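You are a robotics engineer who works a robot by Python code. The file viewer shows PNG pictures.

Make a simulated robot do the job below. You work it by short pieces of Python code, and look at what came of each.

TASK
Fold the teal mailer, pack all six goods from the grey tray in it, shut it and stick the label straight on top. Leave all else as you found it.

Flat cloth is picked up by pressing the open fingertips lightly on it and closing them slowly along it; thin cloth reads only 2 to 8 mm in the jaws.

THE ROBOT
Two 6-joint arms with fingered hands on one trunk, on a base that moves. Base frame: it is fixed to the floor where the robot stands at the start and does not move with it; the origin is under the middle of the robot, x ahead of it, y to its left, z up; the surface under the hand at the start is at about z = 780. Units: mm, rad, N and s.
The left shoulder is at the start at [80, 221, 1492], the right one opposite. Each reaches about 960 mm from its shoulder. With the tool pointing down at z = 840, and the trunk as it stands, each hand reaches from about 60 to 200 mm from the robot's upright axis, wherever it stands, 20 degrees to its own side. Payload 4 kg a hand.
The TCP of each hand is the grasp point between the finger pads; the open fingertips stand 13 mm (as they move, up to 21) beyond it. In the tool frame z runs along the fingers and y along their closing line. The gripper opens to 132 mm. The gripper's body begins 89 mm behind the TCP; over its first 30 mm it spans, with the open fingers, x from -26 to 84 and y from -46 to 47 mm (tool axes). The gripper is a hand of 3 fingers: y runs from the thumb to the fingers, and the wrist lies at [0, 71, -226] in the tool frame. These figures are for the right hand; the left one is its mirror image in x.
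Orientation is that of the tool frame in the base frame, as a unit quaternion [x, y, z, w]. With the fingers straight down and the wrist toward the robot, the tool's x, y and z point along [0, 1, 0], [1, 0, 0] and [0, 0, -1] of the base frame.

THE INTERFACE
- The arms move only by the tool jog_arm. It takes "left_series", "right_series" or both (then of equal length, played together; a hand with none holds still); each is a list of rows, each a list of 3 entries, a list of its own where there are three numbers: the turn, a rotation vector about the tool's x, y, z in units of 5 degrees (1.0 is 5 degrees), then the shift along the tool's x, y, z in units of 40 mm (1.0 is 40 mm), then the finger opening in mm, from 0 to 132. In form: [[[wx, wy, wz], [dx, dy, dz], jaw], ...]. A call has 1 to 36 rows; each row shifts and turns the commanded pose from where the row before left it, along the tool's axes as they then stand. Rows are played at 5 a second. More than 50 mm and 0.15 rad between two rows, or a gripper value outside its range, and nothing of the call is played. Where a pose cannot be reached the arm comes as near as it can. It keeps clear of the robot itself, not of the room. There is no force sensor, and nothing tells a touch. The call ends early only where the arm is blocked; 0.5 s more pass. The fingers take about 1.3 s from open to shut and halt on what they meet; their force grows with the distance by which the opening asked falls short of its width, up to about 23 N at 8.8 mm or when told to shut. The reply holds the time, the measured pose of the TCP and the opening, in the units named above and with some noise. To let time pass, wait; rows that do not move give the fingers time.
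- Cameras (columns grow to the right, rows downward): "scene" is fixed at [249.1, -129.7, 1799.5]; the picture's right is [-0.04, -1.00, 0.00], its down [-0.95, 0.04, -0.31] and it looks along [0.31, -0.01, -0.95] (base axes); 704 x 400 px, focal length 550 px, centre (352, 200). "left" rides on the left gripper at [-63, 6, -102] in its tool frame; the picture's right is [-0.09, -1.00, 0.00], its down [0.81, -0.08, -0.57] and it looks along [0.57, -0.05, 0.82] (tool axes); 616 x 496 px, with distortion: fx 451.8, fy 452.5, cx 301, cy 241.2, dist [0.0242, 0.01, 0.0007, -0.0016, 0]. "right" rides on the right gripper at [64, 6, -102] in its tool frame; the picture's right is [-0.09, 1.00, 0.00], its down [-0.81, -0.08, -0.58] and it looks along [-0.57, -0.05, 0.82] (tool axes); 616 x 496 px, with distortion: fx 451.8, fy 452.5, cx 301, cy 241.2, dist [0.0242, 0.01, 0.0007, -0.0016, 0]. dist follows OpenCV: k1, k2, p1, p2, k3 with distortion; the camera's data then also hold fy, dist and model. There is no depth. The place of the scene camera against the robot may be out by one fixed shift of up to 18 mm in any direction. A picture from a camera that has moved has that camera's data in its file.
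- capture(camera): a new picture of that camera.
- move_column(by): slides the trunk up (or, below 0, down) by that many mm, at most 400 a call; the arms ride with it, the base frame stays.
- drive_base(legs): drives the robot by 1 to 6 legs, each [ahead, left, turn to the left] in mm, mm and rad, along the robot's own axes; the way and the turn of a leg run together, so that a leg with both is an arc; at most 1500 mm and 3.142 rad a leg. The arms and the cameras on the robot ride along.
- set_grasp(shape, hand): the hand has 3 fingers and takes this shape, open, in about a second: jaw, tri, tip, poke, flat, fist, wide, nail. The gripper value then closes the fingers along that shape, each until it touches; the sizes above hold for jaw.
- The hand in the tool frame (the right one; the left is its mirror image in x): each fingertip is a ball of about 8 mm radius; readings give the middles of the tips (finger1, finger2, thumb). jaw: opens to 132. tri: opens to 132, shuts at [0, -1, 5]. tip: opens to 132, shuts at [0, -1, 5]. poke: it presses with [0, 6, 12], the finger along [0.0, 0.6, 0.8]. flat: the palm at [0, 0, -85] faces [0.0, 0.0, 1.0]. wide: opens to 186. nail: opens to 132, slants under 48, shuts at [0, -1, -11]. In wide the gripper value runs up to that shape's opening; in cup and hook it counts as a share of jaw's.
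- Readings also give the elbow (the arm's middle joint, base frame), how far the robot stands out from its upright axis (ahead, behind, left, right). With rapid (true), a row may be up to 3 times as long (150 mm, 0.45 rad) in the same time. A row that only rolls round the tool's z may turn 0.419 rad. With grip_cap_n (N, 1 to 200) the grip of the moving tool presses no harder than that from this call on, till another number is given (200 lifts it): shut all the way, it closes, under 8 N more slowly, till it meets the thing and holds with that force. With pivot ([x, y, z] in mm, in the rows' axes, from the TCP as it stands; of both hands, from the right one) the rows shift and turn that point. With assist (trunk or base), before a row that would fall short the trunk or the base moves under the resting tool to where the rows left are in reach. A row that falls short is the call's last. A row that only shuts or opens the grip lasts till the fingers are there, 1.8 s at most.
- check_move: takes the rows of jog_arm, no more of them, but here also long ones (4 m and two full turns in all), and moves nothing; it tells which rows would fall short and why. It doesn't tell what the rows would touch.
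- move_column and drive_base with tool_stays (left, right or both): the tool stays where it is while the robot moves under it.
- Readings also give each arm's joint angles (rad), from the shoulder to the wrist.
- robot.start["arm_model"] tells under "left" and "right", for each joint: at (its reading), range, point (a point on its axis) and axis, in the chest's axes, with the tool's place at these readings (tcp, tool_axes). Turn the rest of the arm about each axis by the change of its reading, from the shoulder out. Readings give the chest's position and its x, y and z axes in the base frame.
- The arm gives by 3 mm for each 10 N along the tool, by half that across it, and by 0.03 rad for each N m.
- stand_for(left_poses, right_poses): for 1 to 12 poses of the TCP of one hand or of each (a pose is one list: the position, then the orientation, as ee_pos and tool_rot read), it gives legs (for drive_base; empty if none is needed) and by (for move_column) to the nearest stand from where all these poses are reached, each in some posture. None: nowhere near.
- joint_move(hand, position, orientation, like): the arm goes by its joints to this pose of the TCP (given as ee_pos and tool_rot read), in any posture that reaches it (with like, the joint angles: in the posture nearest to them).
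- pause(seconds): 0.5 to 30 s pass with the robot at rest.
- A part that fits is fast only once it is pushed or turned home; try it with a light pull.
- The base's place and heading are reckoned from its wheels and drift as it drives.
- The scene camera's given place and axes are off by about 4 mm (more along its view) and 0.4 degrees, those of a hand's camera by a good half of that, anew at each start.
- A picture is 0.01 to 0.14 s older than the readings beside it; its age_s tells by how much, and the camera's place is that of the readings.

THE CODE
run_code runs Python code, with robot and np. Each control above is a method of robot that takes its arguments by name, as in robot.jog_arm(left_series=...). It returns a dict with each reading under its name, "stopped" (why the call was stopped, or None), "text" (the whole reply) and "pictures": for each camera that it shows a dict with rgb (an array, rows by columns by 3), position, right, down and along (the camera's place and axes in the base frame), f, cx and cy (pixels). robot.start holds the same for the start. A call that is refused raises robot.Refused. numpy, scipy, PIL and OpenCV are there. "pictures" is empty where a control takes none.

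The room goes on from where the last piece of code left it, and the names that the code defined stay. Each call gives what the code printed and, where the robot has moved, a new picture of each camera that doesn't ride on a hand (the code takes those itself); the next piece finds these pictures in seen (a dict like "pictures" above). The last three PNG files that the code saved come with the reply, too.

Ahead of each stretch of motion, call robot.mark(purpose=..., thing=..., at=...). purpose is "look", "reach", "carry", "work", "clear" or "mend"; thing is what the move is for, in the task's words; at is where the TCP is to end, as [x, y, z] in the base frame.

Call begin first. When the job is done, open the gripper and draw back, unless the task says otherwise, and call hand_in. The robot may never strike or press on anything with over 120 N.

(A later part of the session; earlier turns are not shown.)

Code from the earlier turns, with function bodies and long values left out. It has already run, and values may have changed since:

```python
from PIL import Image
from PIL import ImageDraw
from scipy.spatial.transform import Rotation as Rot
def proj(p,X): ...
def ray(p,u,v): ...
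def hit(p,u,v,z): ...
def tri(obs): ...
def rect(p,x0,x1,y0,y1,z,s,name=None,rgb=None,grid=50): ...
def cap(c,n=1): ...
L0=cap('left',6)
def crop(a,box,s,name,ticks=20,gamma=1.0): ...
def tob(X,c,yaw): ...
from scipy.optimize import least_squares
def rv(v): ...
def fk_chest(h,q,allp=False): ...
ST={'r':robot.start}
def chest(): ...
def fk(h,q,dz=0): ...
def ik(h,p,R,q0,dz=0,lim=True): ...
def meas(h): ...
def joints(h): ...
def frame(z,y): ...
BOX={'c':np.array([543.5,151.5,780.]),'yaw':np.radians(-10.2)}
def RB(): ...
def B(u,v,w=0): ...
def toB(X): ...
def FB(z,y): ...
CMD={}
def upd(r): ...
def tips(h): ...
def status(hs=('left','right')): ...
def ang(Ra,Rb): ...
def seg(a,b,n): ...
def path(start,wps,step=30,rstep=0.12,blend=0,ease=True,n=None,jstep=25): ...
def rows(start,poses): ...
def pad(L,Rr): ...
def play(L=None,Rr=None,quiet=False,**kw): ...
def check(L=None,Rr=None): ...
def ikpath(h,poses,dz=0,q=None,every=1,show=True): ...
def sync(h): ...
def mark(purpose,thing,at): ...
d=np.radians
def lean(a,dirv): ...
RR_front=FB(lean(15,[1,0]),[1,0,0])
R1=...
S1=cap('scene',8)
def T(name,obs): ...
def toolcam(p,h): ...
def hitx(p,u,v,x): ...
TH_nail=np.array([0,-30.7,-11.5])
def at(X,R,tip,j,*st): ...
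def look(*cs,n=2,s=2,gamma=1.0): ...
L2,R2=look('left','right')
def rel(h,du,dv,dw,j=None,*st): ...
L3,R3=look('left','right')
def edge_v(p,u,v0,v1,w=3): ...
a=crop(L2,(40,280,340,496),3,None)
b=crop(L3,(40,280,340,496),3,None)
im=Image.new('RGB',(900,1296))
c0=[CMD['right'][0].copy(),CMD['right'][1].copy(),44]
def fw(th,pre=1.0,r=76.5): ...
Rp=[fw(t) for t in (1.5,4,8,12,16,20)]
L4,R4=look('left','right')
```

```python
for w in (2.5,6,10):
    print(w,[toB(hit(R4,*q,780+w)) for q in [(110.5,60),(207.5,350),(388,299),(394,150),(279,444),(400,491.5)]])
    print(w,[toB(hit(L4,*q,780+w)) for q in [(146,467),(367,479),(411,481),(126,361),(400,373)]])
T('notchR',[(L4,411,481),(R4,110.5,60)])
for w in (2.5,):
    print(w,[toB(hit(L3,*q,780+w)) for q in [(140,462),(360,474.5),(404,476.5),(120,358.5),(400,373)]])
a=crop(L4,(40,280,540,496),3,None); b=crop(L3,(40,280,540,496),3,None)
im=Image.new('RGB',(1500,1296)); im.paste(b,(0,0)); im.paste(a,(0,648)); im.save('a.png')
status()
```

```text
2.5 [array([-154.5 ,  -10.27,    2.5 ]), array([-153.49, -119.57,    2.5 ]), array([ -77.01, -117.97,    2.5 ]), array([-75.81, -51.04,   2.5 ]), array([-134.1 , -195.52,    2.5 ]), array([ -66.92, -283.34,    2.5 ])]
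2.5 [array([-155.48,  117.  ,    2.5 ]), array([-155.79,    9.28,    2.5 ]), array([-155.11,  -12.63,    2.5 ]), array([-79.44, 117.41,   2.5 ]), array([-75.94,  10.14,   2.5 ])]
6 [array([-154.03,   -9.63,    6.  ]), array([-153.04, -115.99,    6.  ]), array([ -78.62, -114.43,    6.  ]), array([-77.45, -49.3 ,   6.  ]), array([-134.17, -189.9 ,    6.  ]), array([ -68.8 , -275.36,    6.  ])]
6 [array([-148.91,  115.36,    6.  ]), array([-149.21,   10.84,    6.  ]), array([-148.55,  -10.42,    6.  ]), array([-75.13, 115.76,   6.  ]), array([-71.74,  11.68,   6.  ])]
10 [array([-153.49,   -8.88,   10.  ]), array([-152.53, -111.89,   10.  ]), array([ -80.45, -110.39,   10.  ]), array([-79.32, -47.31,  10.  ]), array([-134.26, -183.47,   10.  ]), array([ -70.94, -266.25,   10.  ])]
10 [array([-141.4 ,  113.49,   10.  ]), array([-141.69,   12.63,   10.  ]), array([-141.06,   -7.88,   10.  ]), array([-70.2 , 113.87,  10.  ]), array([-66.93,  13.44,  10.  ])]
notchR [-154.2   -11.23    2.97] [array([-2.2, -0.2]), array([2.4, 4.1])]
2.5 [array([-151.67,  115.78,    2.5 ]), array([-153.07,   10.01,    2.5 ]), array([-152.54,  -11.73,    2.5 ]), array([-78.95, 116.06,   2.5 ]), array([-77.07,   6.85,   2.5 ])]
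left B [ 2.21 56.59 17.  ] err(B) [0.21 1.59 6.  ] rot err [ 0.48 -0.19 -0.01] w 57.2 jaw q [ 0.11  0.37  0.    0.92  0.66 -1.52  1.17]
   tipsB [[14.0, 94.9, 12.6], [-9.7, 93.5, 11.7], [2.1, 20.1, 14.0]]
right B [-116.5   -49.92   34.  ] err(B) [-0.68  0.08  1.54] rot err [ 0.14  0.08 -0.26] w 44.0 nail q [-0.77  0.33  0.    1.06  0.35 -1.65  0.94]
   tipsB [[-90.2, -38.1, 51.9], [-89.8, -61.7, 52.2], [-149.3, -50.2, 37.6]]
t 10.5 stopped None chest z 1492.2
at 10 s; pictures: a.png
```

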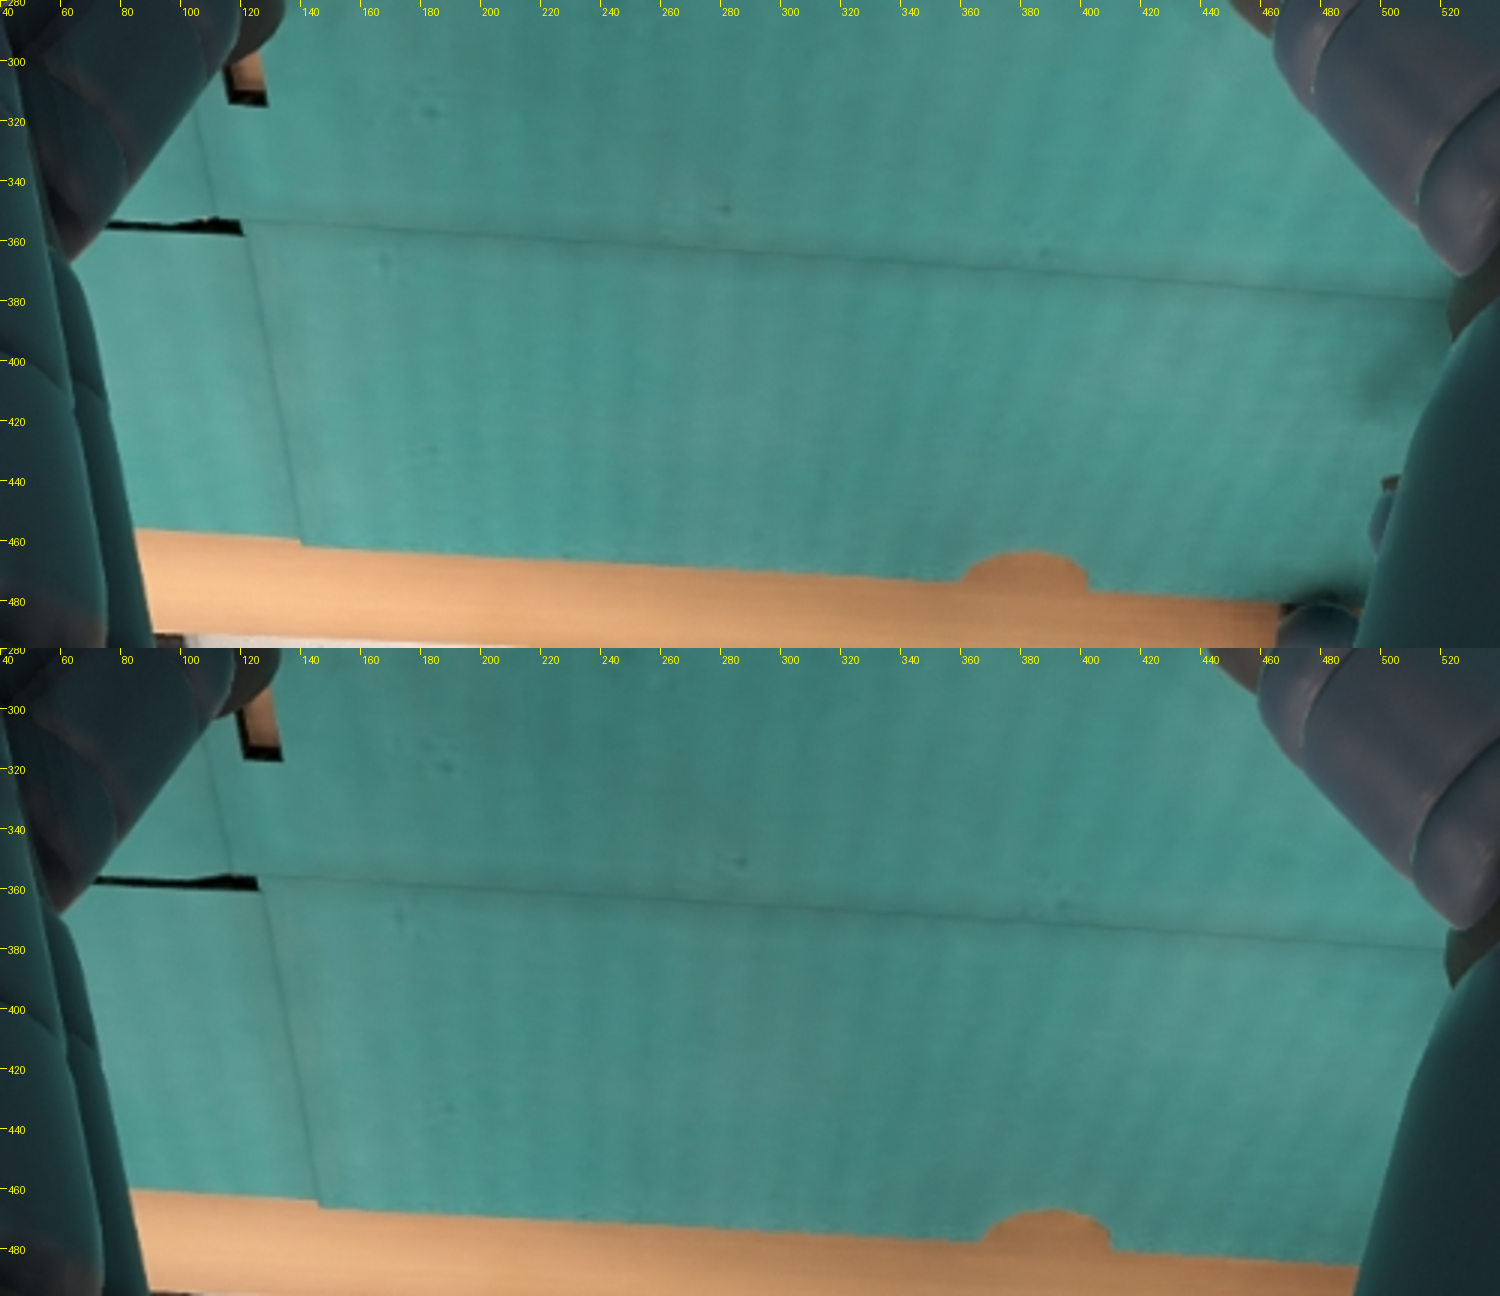

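```python
def avg(h,n=8):
    rs=[robot.capture(camera=h) for i in range(n)]; upd(rs[-1])
    p=np.mean([r[h+'_ee_pos'] for r in rs],0); R=Rot.from_quat([r[h+'_tool_rot'] for r in rs]).mean().as_matrix()
    f=np.mean([r[h+'_fingertips'] for r in rs],0); return p,R,f
def sync(h):
    p,R,f=avg(h); print('sync',h,(p-CMD[h][0])@RB()); CMD[h]=[p,R,CMD[h][2]]
def st2(h):
    p,R,f=avg(h); print(h,'B',toB(p),'err',(p-CMD[h][0])@RB(),'tips tool',np.round(f,1).tolist(),'tipsB',np.round(toB(p+f@R.T),1).tolist())
sync('right'); st2('left')
Rp=path(CMD['right'],[at(B(-166,-45,18),RR_front,TH_nail,44,14),at(B(-164,-45,8.3),RR_front,TH_nail,44,5),at(B(-159,-45,8.3),RR_front,TH_nail,44,3)],blend=0.3)
mark('mend','teal mailer: nail under the front wall',Rp[-1][0])
play(None,Rp,quiet=True); st2('right')
L5,R5=look('left','right')
crop(L5,(416,396,616,496),6,'a.png',gamma=0.7)
```

```text
Traceback (most recent call last):
  File "code18", line 10, in <module>
    sync('right'); st2('left')
    ~~~~^^^^^^^^^
  File "code18", line 7, in sync
    p,R,f=avg(h); print('sync',h,(p-CMD[h][0])@RB()); CMD[h]=[p,R,CMD[h][2]]
          ~~~^^^
  File "code18", line 4, in avg
    p=np.mean([r[h+'_ee_pos'] for r in rs],0); R=Rot.from_quat([r[h+'_tool_rot'] for r in rs]).mean().as_matrix()
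               ~^^^^^^^^^^^^^
KeyError: 'right_ee_pos'
at 10 s; pictures: none, as the robot has not moved
```

```python
r=robot.capture(camera='right'); print(r.keys(), r['text'])
for i in range(4): 
    p=robot.capture(camera='right')['pictures']['right']; print(p['position'],p['along'].tolist())
print(toolcam(R1,'right')['position'],toolcam(R4,'right')['position'],toolcam(L4,'left')['position'])
```

```text
dict_keys(['stopped', 'text', 'taken', 'pictures']) taken
[411.3 189.4 912.9] [0.055, -0.591, -0.8047]
[411.3 189.4 912.9] [0.055, -0.591, -0.8047]
[411.3 189.4 912.9] [0.055, -0.591, -0.8047]
[411.3 189.4 912.9] [0.055, -0.591, -0.8047]
[  62.26  -20.5  -129.8 ] [  63.96    5.51 -100.72] [ -63.6     6.16 -102.94]
at 10 s; pictures: none, as the robot has not moved
```

```python
def sync(h,k=1.0):
    p,R=meas(h); CMD[h]=[CMD[h][0]+k*(p-CMD[h][0]),CMD[h][1],CMD[h][2]]
sync('right')
Rp=path(CMD['right'],[at(B(-166,-45,18),RR_front,TH_nail,44,14),at(B(-164,-45,8.3),RR_front,TH_nail,44,5),at(B(-159,-45,8.3),RR_front,TH_nail,44,3)],blend=0.3)
mark('mend','teal mailer: nail under the front wall',Rp[-1][0])
play(None,Rp); print(ST['r']['right_fingertips'])
L5,R5=look('left','right')
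crop(L5,(416,396,616,496),6,'a.png',gamma=0.7)
```

```text
right B [-126.49  -46.94    6.5 ] err(B) [-0.12 -1.94  1.36] rot err [ 0.03  0.32 -0.19] w 44.3 nail q [-0.79  0.36  0.    0.93  0.36 -1.55  0.92]
   tipsB [[-100.1, -35.0, 24.3], [-99.7, -58.6, 24.6], [-159.3, -47.2, 10.2]]
t 12.4 stopped None chest z 1491.8
[[12.0, 30.0, -10.5], [-11.6, 30.5, -10.7], [-0.4, -30.8, -11.9]]
at 12 s; pictures: scene, b.png, a.png
```

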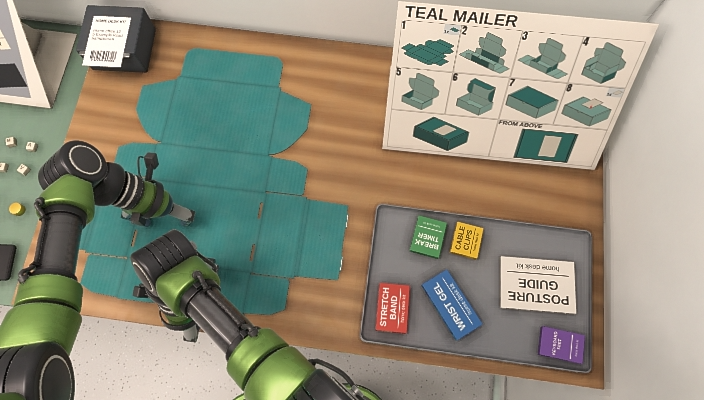

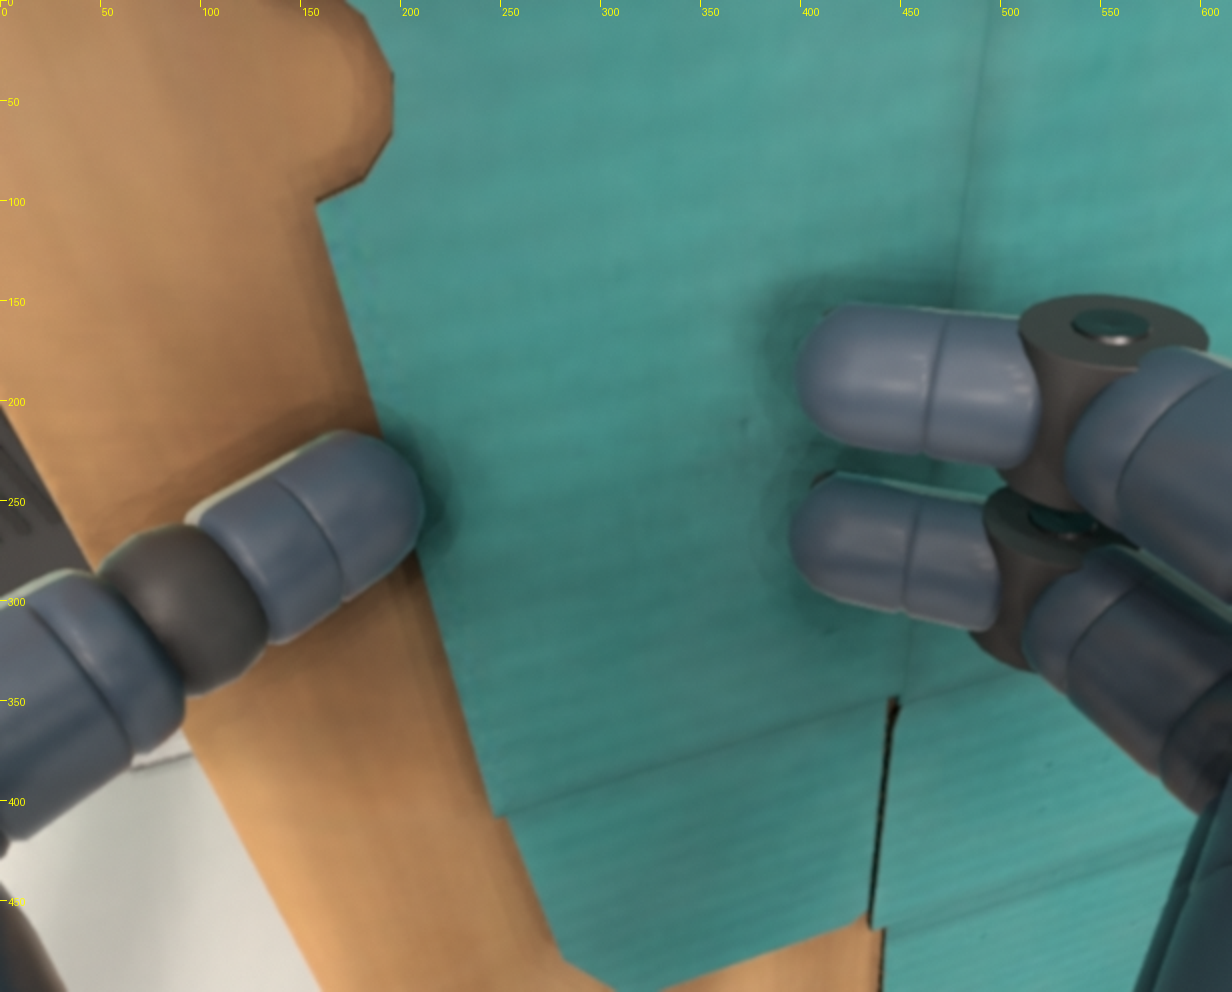

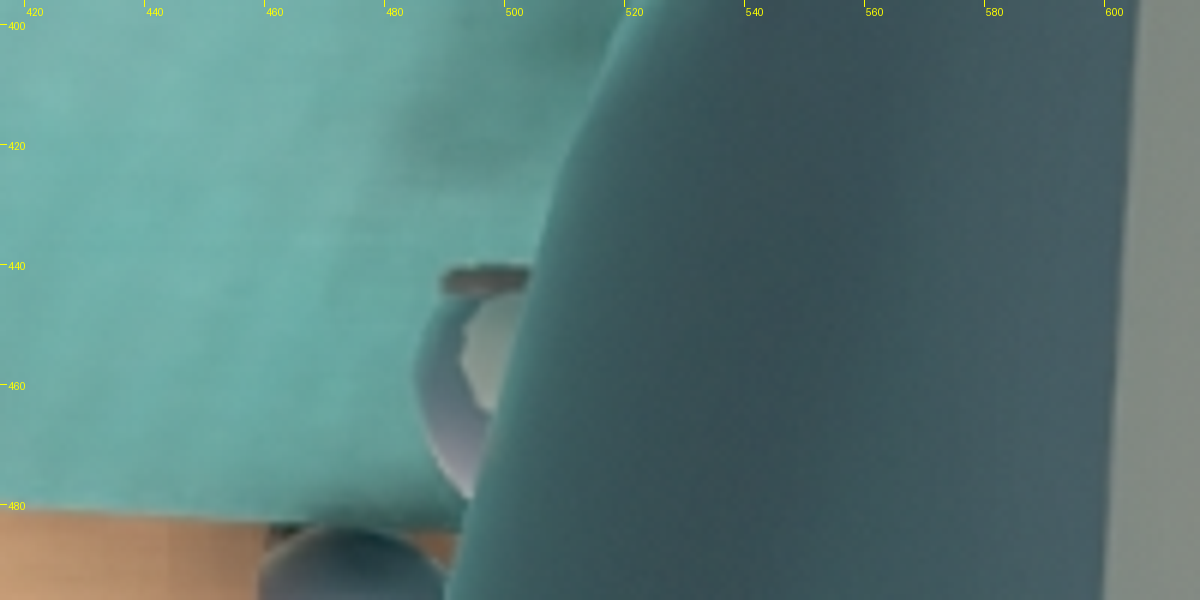

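```python
mark('work','teal mailer: nail under the front wall',CMD['right'][0])
play(None,[rel('right',1.5,0,0,44),rel('right',3,0,0,24),rel('right',3,0,0,24)],grip_cap_n=5); print(ST['r']['right_fingertips'])
L6,R6=look('left','right')
crop(L6,(416,396,616,496),6,'a.png',gamma=0.7)
```

```text
right B [-126.83  -46.19    6.2 ] err(B) [-3.46 -1.19  1.06] rot err [-0.06  0.39 -0.2 ] w 38.4 nail q [-0.79  0.37  0.    0.92  0.36 -1.55  0.91]
   tipsB [[-106.0, -33.6, 23.8], [-105.7, -58.7, 23.8], [-157.0, -45.6, 12.0]]
t 13.5 stopped None chest z 1491.8
[[12.6, 24.6, -11.8], [-12.5, 24.9, -11.7], [0.5, -27.7, -13.2]]
at 17 s; pictures: scene, b.png, a.png
```

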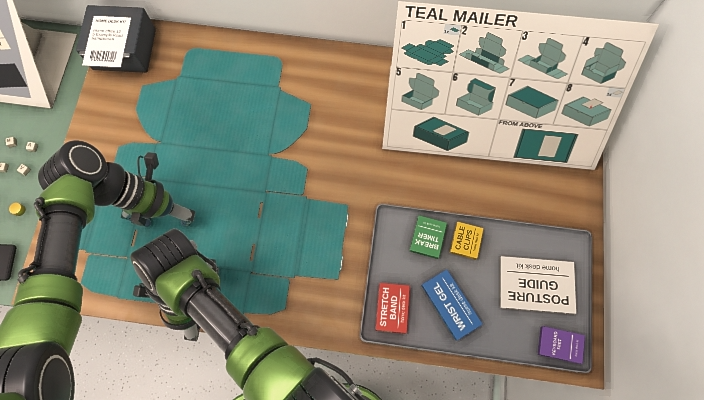

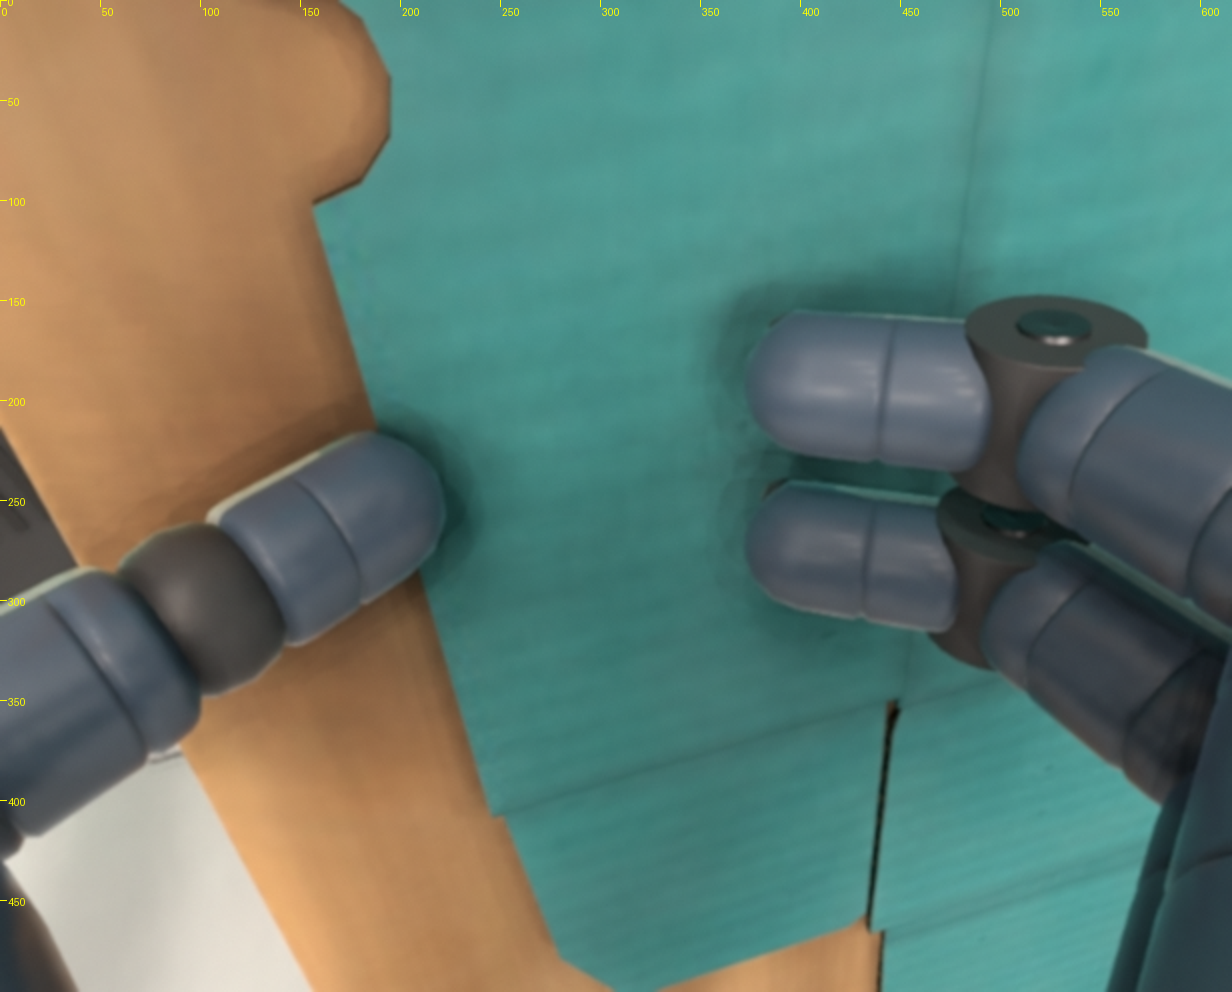

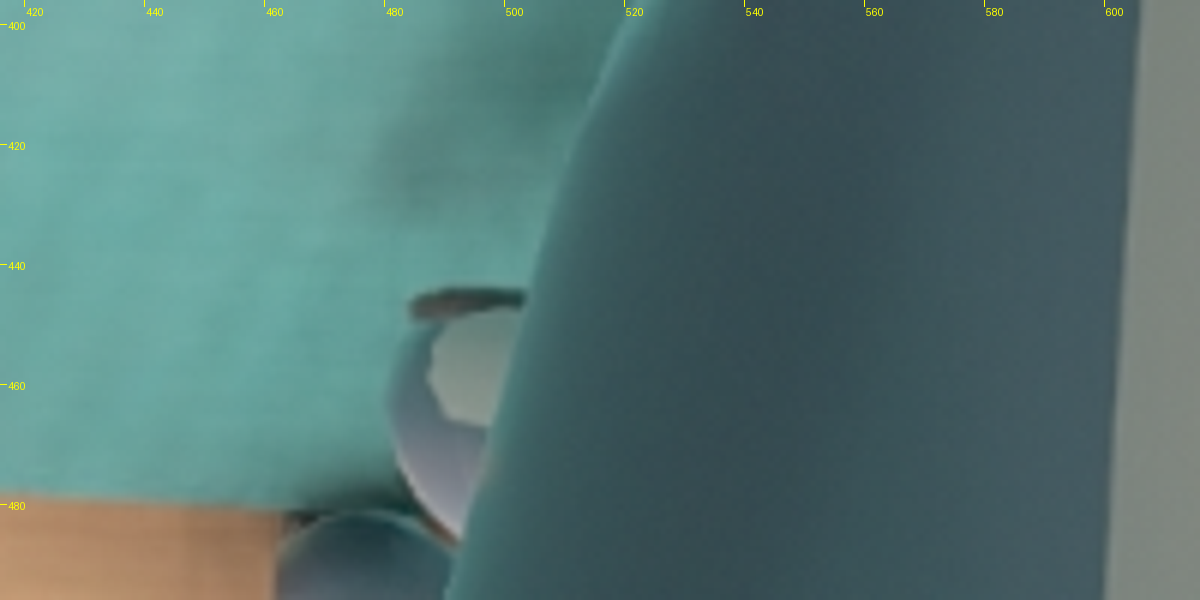

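```python
mark('work','teal mailer: fold the front wall up',CMD['right'][0]+[0,0,6])
play(None,[rel('right',0,0,-2,24),rel('right',0,0,-2,24),rel('right',0,0,0,24),rel('right',0,0,3,24),rel('right',0.3,0,7,24)]); print(ST['r']['right_fingertips']); status(['left'])
L7,R7=look('left','right')
crop(L7,(316,346,616,496),5,'a.png',gamma=0.7)
```

```text
right B [-125.29  -46.83   10.1 ] err(B) [-2.22 -1.83 -2.04] rot err [-0.14  0.14 -0.04] w 35.9 nail q [-0.79  0.36  0.    0.94  0.36 -1.56  0.92]
   tipsB [[-105.5, -34.9, 27.7], [-105.6, -59.5, 27.1], [-155.4, -47.6, 14.5]]
t 19.4 stopped None chest z 1491.8
[[11.9, 23.6, -12.0], [-12.7, 23.4, -11.4], [-0.8, -28.0, -12.0]]
left B [ 2.6  56.15 17.3 ] err(B) [0.6  1.15 6.3 ] rot err [ 0.36 -0.2   0.1 ] w 57.6 jaw q [ 0.11  0.37  0.    0.91  0.66 -1.52  1.17]
   tipsB [[14.3, 94.5, 12.8], [-10.2, 94.0, 12.7], [2.2, 20.1, 12.9]]
t 19.4 stopped None chest z 1491.8
at 23 s; pictures: scene, b.png, a.png
```

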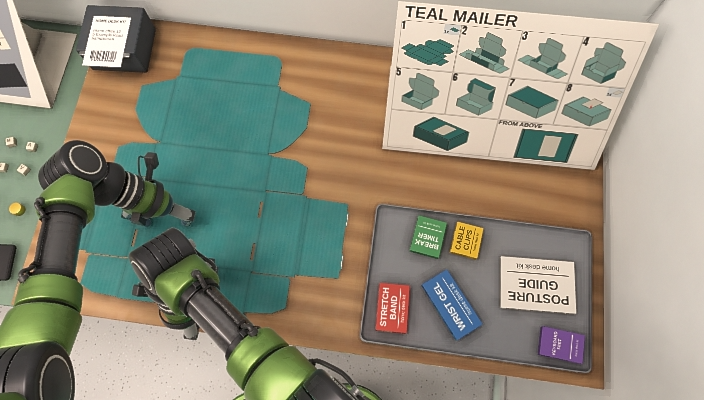

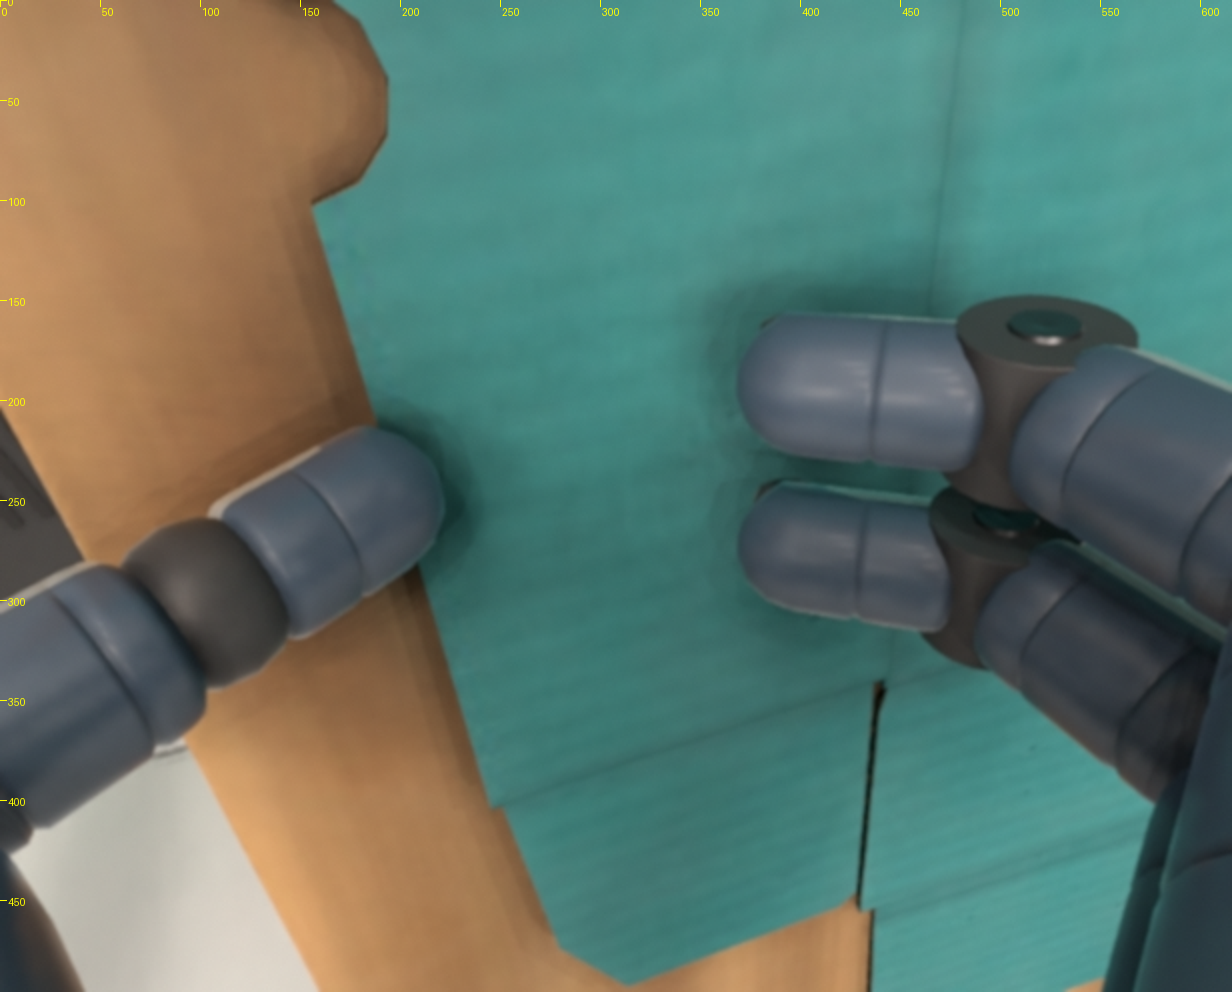

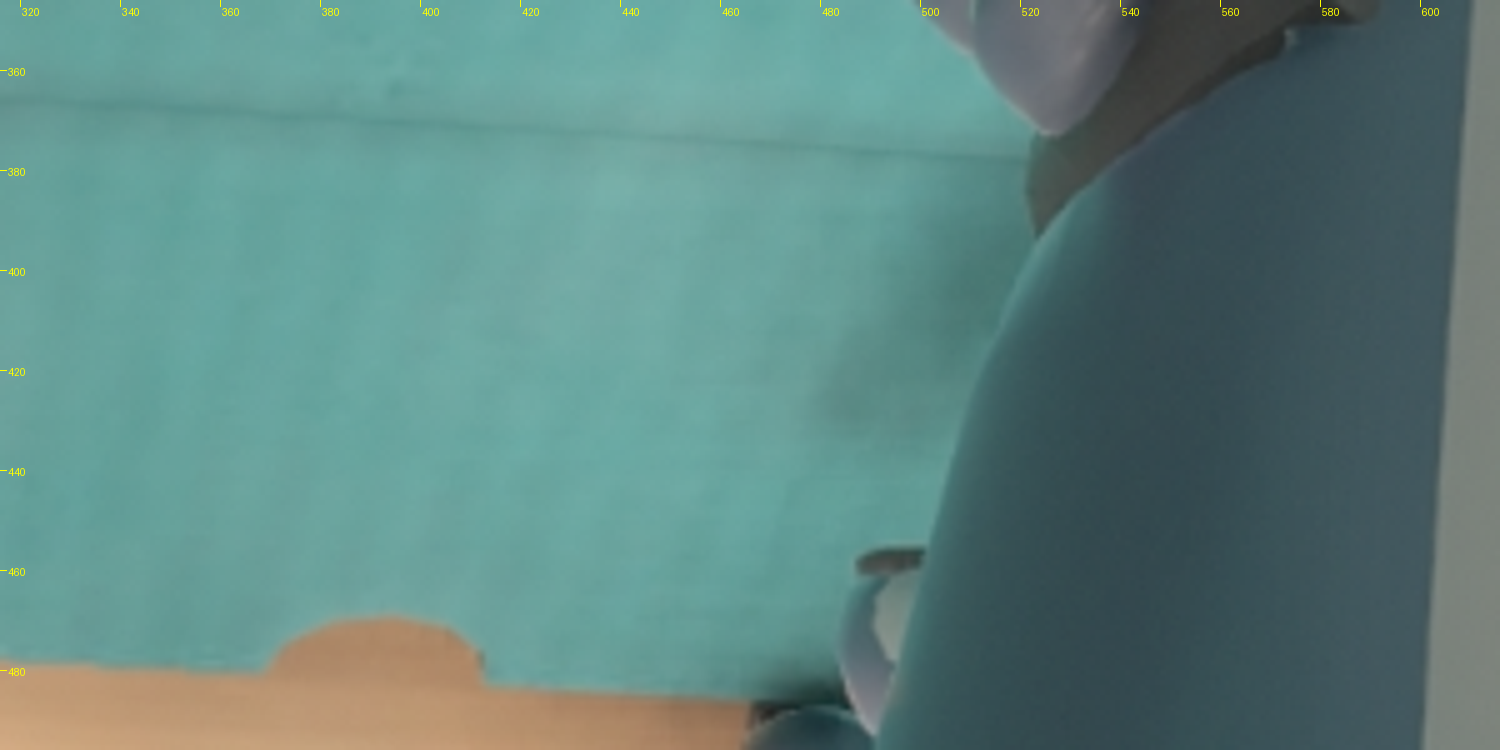

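```python
play(None,[rel('right',0.2,0,3,24),rel('right',0.5,0,6,24),rel('right',1.0,0,9,24)]); print(ST['r']['right_fingertips']); status(['left'])
L8,R8=look('left','right')
```

```text
right B [-120.84  -45.01   19.4 ] err(B) [ 1.23 -0.01 -1.74] rot err [ 0.14 -0.09 -0.1 ] w 30.2 nail q [-0.79  0.35  0.    0.99  0.35 -1.59  0.93]
   tipsB [[-102.6, -33.4, 35.9], [-102.9, -56.7, 36.0], [-146.6, -45.3, 25.9]]
t 26.4 stopped None chest z 1492.0
[[11.7, 21.9, -11.2], [-11.6, 21.7, -11.4], [-0.3, -23.2, -13.0]]
left B [ 2.13 55.35 17.  ] err(B) [0.13 0.35 6.  ] rot err [ 0.36 -0.2   0.1 ] w 57.5 jaw q [ 0.11  0.37  0.    0.92  0.66 -1.52  1.17]
   tipsB [[13.9, 93.7, 12.5], [-10.6, 93.2, 12.4], [1.7, 19.3, 12.6]]
t 26.4 stopped None chest z 1492.0
at 26 s; pictures: scene, a.png, b.png
```

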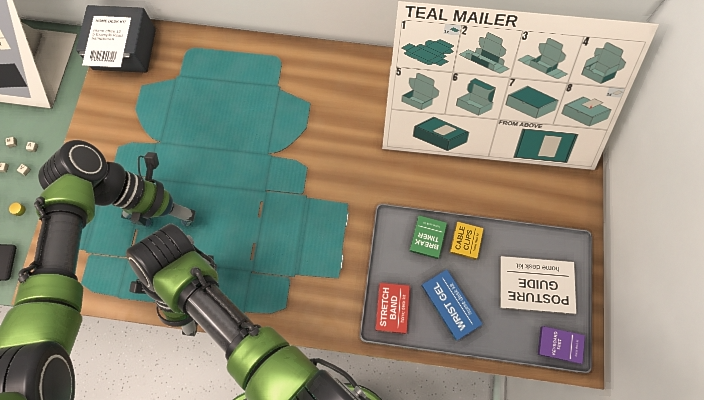

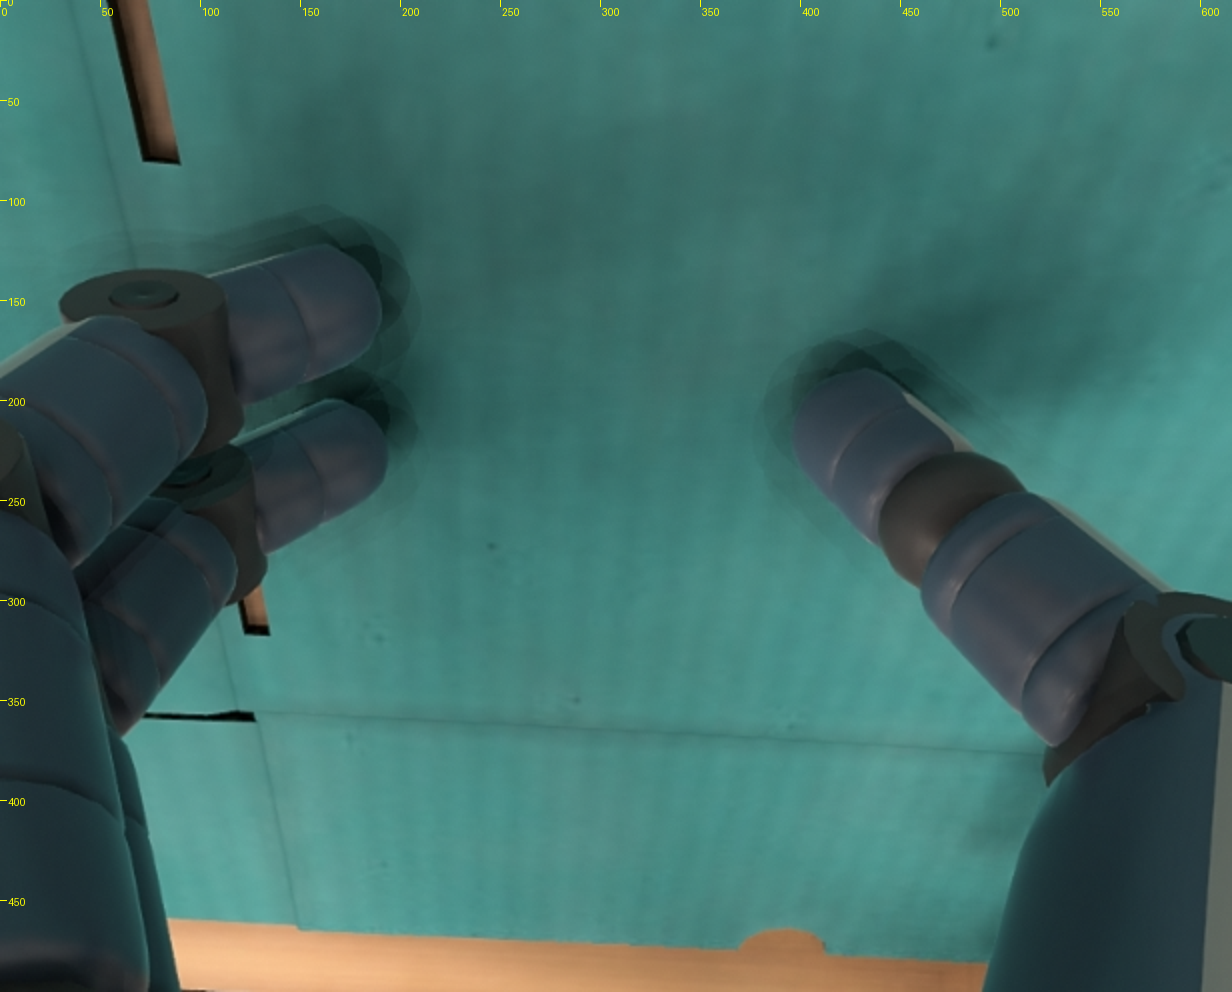

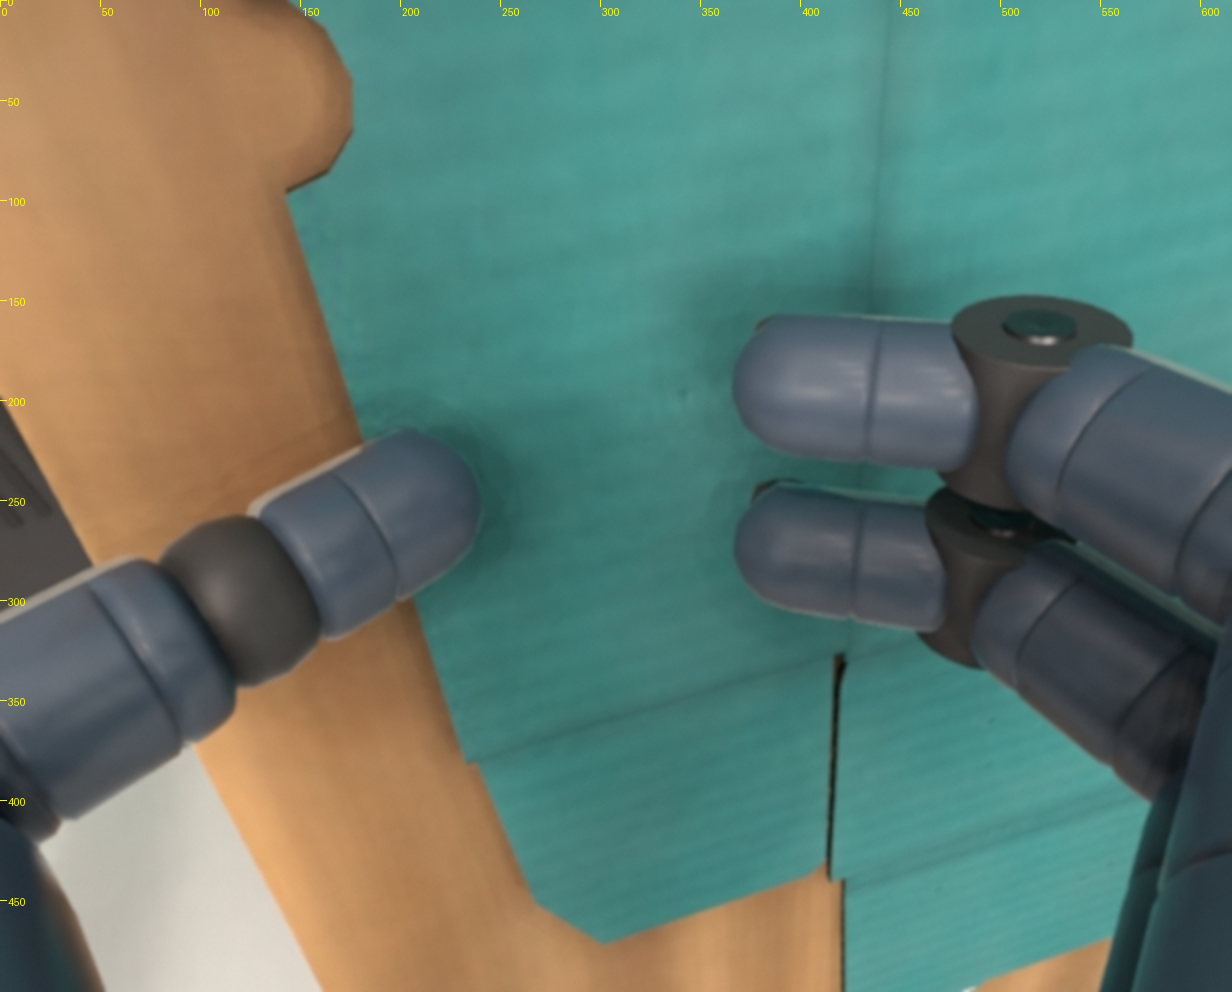

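```python
# hand joints from the pictures (left hand, jaw)
r_=ST['r']
ST['r']=robot.start; t0=toolcam(L0,'left'); ST['r']=r_
t1=toolcam(L8,'left')
print('132: thumb tip',hitx(t0,563,232,0),'dip',hitx(t0,578,272,0),'pip hub',hitx(t0,618,332,-11))
print('132: f tip',hitx(t0,12,143,-12),'f2',hitx(t0,35,222,12))
print('58: thumb pip hub',hitx(t1,612,325,-11),'dip',hitx(t1,474,262,0),' f dip hub',hitx(t1,72,147,-22),'f pip hub',hitx(t1,-18,226,-23),'f2 dip hub',hitx(t1,92,236,2))
# box model
HW=76.; HS=79.; HR=7.; HI=73.; A_=80.5; BS=120.; BE=117.; LID=155.; LW=110.
def panels(a):
    """a: dict of fold angles in degrees -> dict of polygons in box axes (w=1 is the mid plane)"""
    g=lambda k: d(a.get(k,0.)); out={}
    def hinge(T,p,ax,t):
        R=rv(np.array(ax,float)*t); p=np.array([p[0],p[1],0.])
        return (T[0]@R, T[0]@(p-R@p)+T[1])
    def put(n,T,pts): out[n]=np.c_[np.array(pts,float),np.zeros(len(pts))]@T[0].T+T[1]
    I=(np.eye(3),np.array([0,0,1.5]))
    if 'tilt' in a: I=hinge(I,(a['edge'],0),(0,-1,0),g('tilt'))
    put('base',I,[(-A_,-BS),(A_,-BS),(A_,BS),(-A_,BS)])
    for nm,su in (('F',-1),('B',1)):
        Tw=hinge(I,(su*A_,0),(0,-su,0),g(nm))
        put(nm,Tw,[(su*A_,-BE),(su*(A_+HW),-BE),(su*(A_+HW),BE),(su*A_,BE)])
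        for sn,sv in (('L',1),('R',-1)):
            Te=hinge(Tw,(0,sv*BE),(sv,0,0),g('e'+nm+sn))
            put('e'+nm+sn,Te,[(su*82.5,sv*BE),(su*82.5,sv*187),(su*85.5,sv*191.5),(su*138,sv*191.5),(su*152,sv*167),(su*155,sv*BE)])
        if nm=='B':
            u0=A_+HW+1; Tl=hinge(Tw,(u0,0),(0,-1,0),g('lid')); u1=u0+LID
            put('lid',Tl,[(u0,-LW),(u1-6,-LW),(u1,-103),(u1,103),(u1-6,LW),(u0,LW)])
            for sn,sv in (('L',1),('R',-1)):
                Td=hinge(Tl,(0,sv*LW),(sv,0,0),g('d'+sn))
                put('d'+sn,Td,[(160,sv*LW),(163,sv*126),(174,sv*142),(194,sv*159),(225,sv*177.5),(281,sv*177.5),(305,sv*LW)])
            Tt=hinge(Tl,(u1,0),(0,-1,0),g('tuck'))
            put('tuck',Tt,[(u1,-103),(368,-102),(380,-95),(385,-82),(385,82),(380,95),(368,102),(u1,103)])
    for sn,sv in (('L',1),('R',-1)):
        Ts=hinge(I,(0,sv*BS),(sv,0,0),g('s'+sn)); v1=BS+HS; v2=v1+HR; v3=v2+HI+2
        put('s'+sn,Ts,[(-80,sv*BS),(-81,sv*v1),(81,sv*v1),(80,sv*BS)])
        Tr=hinge(Ts,(0,sv*v1),(sv,0,0),g('r'+sn)); put('r'+sn,Tr,[(-76.5,sv*v1),(-76.5,sv*v2),(76.5,sv*v2),(76.5,sv*v1)])
        Ti=hinge(Tr,(0,sv*v2),(sv,0,0),g('i'+sn)); put('i'+sn,Ti,[(-76.5,sv*v2),(-73.5,sv*v3),(73.5,sv*v3),(76.5,sv*v2)])
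    return out
SC_OFF=np.array([-3.6,3.0,1.0])   # add to base points before projecting into the scene picture
def overlay(p,a,name,s=2,box=None,scene=False,gamma=1.0,only=None):
    box=box or (0,0,p['rgb'].shape[1],p['rgb'].shape[0])
    im=crop(p,box,s,None,50 if s<3 else 20,gamma); dr=ImageDraw.Draw(im)
    for n,poly in panels(a).items():
        if only and n not in only: continue
        Wp=BOX['c']+poly@RB().T+(SC_OFF if scene else 0)
        for i in range(len(Wp)):
            q=proj(p,np.linspace(Wp[i],Wp[(i+1)%len(Wp)],16)); q=(q-box[:2])*s
            for k in range(0,15,2):
                if np.abs(q[k:k+2]).max()<4000: dr.line([tuple(q[k]),tuple(q[k+1])],fill=(255,40,40),width=1)
    if name: im.save(name)
    return im
overlay(S1,{},'a.png',4,(60,30,380,330),True)
```

```text
132: thumb tip [  0.   -74.58   5.71] dip [  0.   -69.35 -12.71] pip hub [-11.   -54.92 -44.45]
132: f tip [-12.    72.59   6.65] f2 [12.   73.24  7.56]
58: thumb pip hub [-11.   -55.51 -43.76] dip [  0.   -44.06 -12.71]  f dip hub [-22.    49.05 -12.82] f pip hub [-23.    49.14 -44.36] f2 dip hub [  2.    49.84 -10.78]
at 26 s; pictures: a.png
```

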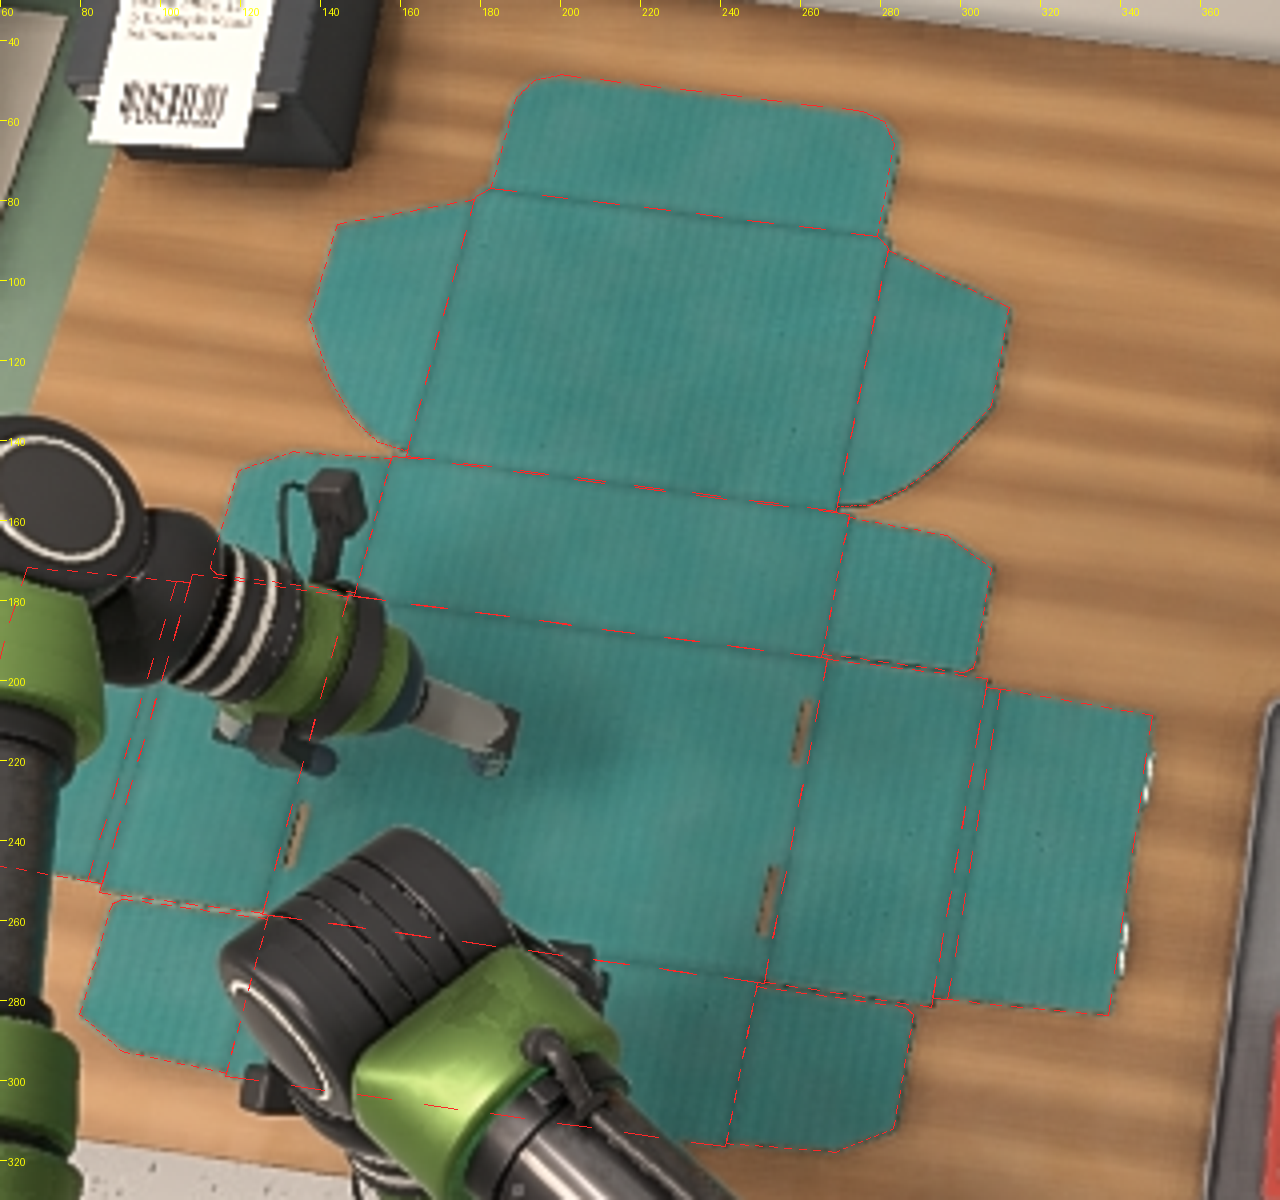

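```python
from scipy.ndimage import map_coordinates
def tealness(rgb):
    return (rgb[...,1]-rgb[...,0])/(rgb.sum(-1)/3+20)
def fitscene(p,a,names,free=(),search=4,iters=4,verbose=True,scene=True,fixpose=False):
    """fit box x,y,yaw (and free angles) to teal/wood borders"""
    tl=tealness(p['rgb']); rgb=p['rgb']; a=dict(a); off=SC_OFF if scene else 0
    x=np.r_[BOX['c'][:2],np.degrees(BOX['yaw']),[a.get(k,0.) for k in free]]; x00=x.copy()
    def pts(x):
        aa=dict(a); aa.update(zip(free,x[3:])); PP=panels(aa); R=rv([0,0,d(x[2])]); o=[];tn=[]
        for n in names:
            poly=PP[n]@R.T+np.r_[x[:2],BOX['c'][2]]+off
            for i in range(len(poly)):
                A,Bb=poly[i],poly[(i+1)%len(poly)]; m=max(1,int(round(np.linalg.norm(panels0[n][i]-panels0[n][(i+1)%len(poly)]))/6))
                t=(np.arange(m)+.5)[:,None]/m; o.append(A+(Bb-A)*t); tn.append(np.repeat([(Bb-A)/np.linalg.norm(Bb-A)],m,0))
        o=np.vstack(o); tn=np.vstack(tn); uv=proj(p,o); t2=proj(p,o+tn)-uv; t2/=np.linalg.norm(t2,axis=1)[:,None]+1e-9
        return uv,np.c_[-t2[:,1],t2[:,0]]
    for it in range(iters):
        uv,nr=pts(x); sr=search if it<iters-1 else min(search,3)
        ss=np.arange(-sr-2,sr+2.01,0.5)
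        Q=uv[:,None,:]+ss[None,:,None]*nr[:,None,:]-0.5
        pr=map_coordinates(tl,[Q[...,1],Q[...,0]],order=1,cval=0)
        e0=pr[:,:3].mean(1); e1=pr[:,-3:].mean(1)
        ok=((e0>0.3)&(e1<-0.17))|((e1>0.3)&(e0<-0.17))
        fr=np.clip((pr-e1[:,None])/(e0-e1+1e-9)[:,None],0,1); so=ss[0]-0.25+fr.sum(1)*0.5
        tgt=uv+so[:,None]*nr
        def f(y):
            u2,_=pts(y); pw=30 if fixpose else 0.02
            return np.r_[(((u2-tgt)*nr).sum(1))[ok],pw*(y-x00)[:3],0.01*(y-x00)[3:]]
        s=least_squares(f,x,loss='soft_l1',f_scale=0.5); x=s.x
    if verbose: print('fit',np.round(x,2),'n',ok.sum(),'rms',round(float(np.sqrt(np.mean(s.fun[:ok.sum()]**2))),2))
    return x
panels0=panels({})
ALL=[n for n in panels0 if n not in('base',)]
x0=fitscene(S1,{},ALL)
S2=cap('scene',4); x1=fitscene(S2,{},ALL)
def handcaps(h,pose,shape='jaw'):
    p,R,w=pose[:3]; m=1 if h=='right' else -1; I=lambda v:np.interp(w,[0,58,132],v)
    if shape=='nail' and w<50:
        f=[(w/2+8,-11),(w/2+28,-23),(50,-52),(22,-88)]; t=[(-w/2-9,-11.5),(-w/2-23,-27.5),(-52,-55),(-22,-90)]
    else:
        f=[(w/2+8,5),(I([24,49.5,69]),-12),(I([38,50,54]),-44),(22,-88)]; t=[(-w/2-9,4.5),(I([-20,-45,-69]),-13),(I([-40,-55,-55]),-44),(-22,-90)]
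    C=[]
    for nm,ch,x in (('f1',f,12),('f2',f,-12),('th',t,0)):
        rr=[9,10,12] if nm=='th' else [8.3,10,12]
        for i in range(3): C.append((nm+'dmp'[i],np.r_[x,ch[i]],np.r_[x,ch[i+1]],rr[i]))
    C+=[('body',np.r_[0,-18,-115],np.r_[0,18,-115],30),('neck',np.r_[0,5,-145],np.r_[0,60,-213],40),('wrist',np.r_[0,66,-220],np.r_[0,76,-232],62),('cam',np.r_[m*66,6,-108],np.r_[m*68,6,-112],20),('stalk',np.r_[m*25,6,-125],np.r_[m*66,6,-110],7)]
    return [(n,toB(p+R@a),toB(p+R@b),r) for n,a,b,r in C]
def polydist(Pn,poly):
    n=np.cross(poly[1]-poly[0],poly[2]-poly[0]); n/=np.linalg.norm(n); hgt=(Pn-poly[0])@n
    ins=np.ones(len(Pn),bool); de=np.full(len(Pn),1e9)
    for i in range(len(poly)):
        A,Bb=poly[i],poly[(i+1)%len(poly)]; e=Bb-A
        ins&=(np.cross(e,Pn-A)@n)>=-1e-6
        t=np.clip((Pn-A)@e/(e@e),0,1); de=np.minimum(de,np.linalg.norm(Pn-A-t[:,None]*e,axis=1))
    return np.where(ins,np.abs(hgt),de)
def clear(h,pose,a,shape='jaw',lim=8,other=None,table=None):
    out=[]; PP=panels(a); C=handcaps(h,pose,shape)
    for n,A,Bb,r in C:
        Pn=np.linspace(A,Bb,9)
        for k,poly in PP.items():
            dd=polydist(Pn,poly).min()-r-1
            if dd<lim: out.append((round(float(dd),1),n,k))
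        if table is not None:
            dd=np.sqrt(np.maximum(table-Pn[:,0],0)**2+np.maximum(Pn[:,2],0)**2).min()-r
            if dd<lim: out.append((round(float(dd),1),n,'table'))
        if other:
            for n2,A2,B2,r2 in handcaps(*other):
                dd=np.linalg.norm(Pn[:,None]-np.linspace(A2,B2,9)[None],axis=2).min()-r-r2
                if dd<lim+25: out.append((round(float(dd),1),n,'O'+n2))
    return sorted(out)[:6]
```

```text
fit [543.46 150.86 -10.22] n 256 rms 0.47
fit [547.95 150.46  -9.01] n 258 rms 0.47
at 26 s; pictures: none, as the robot has not moved
```

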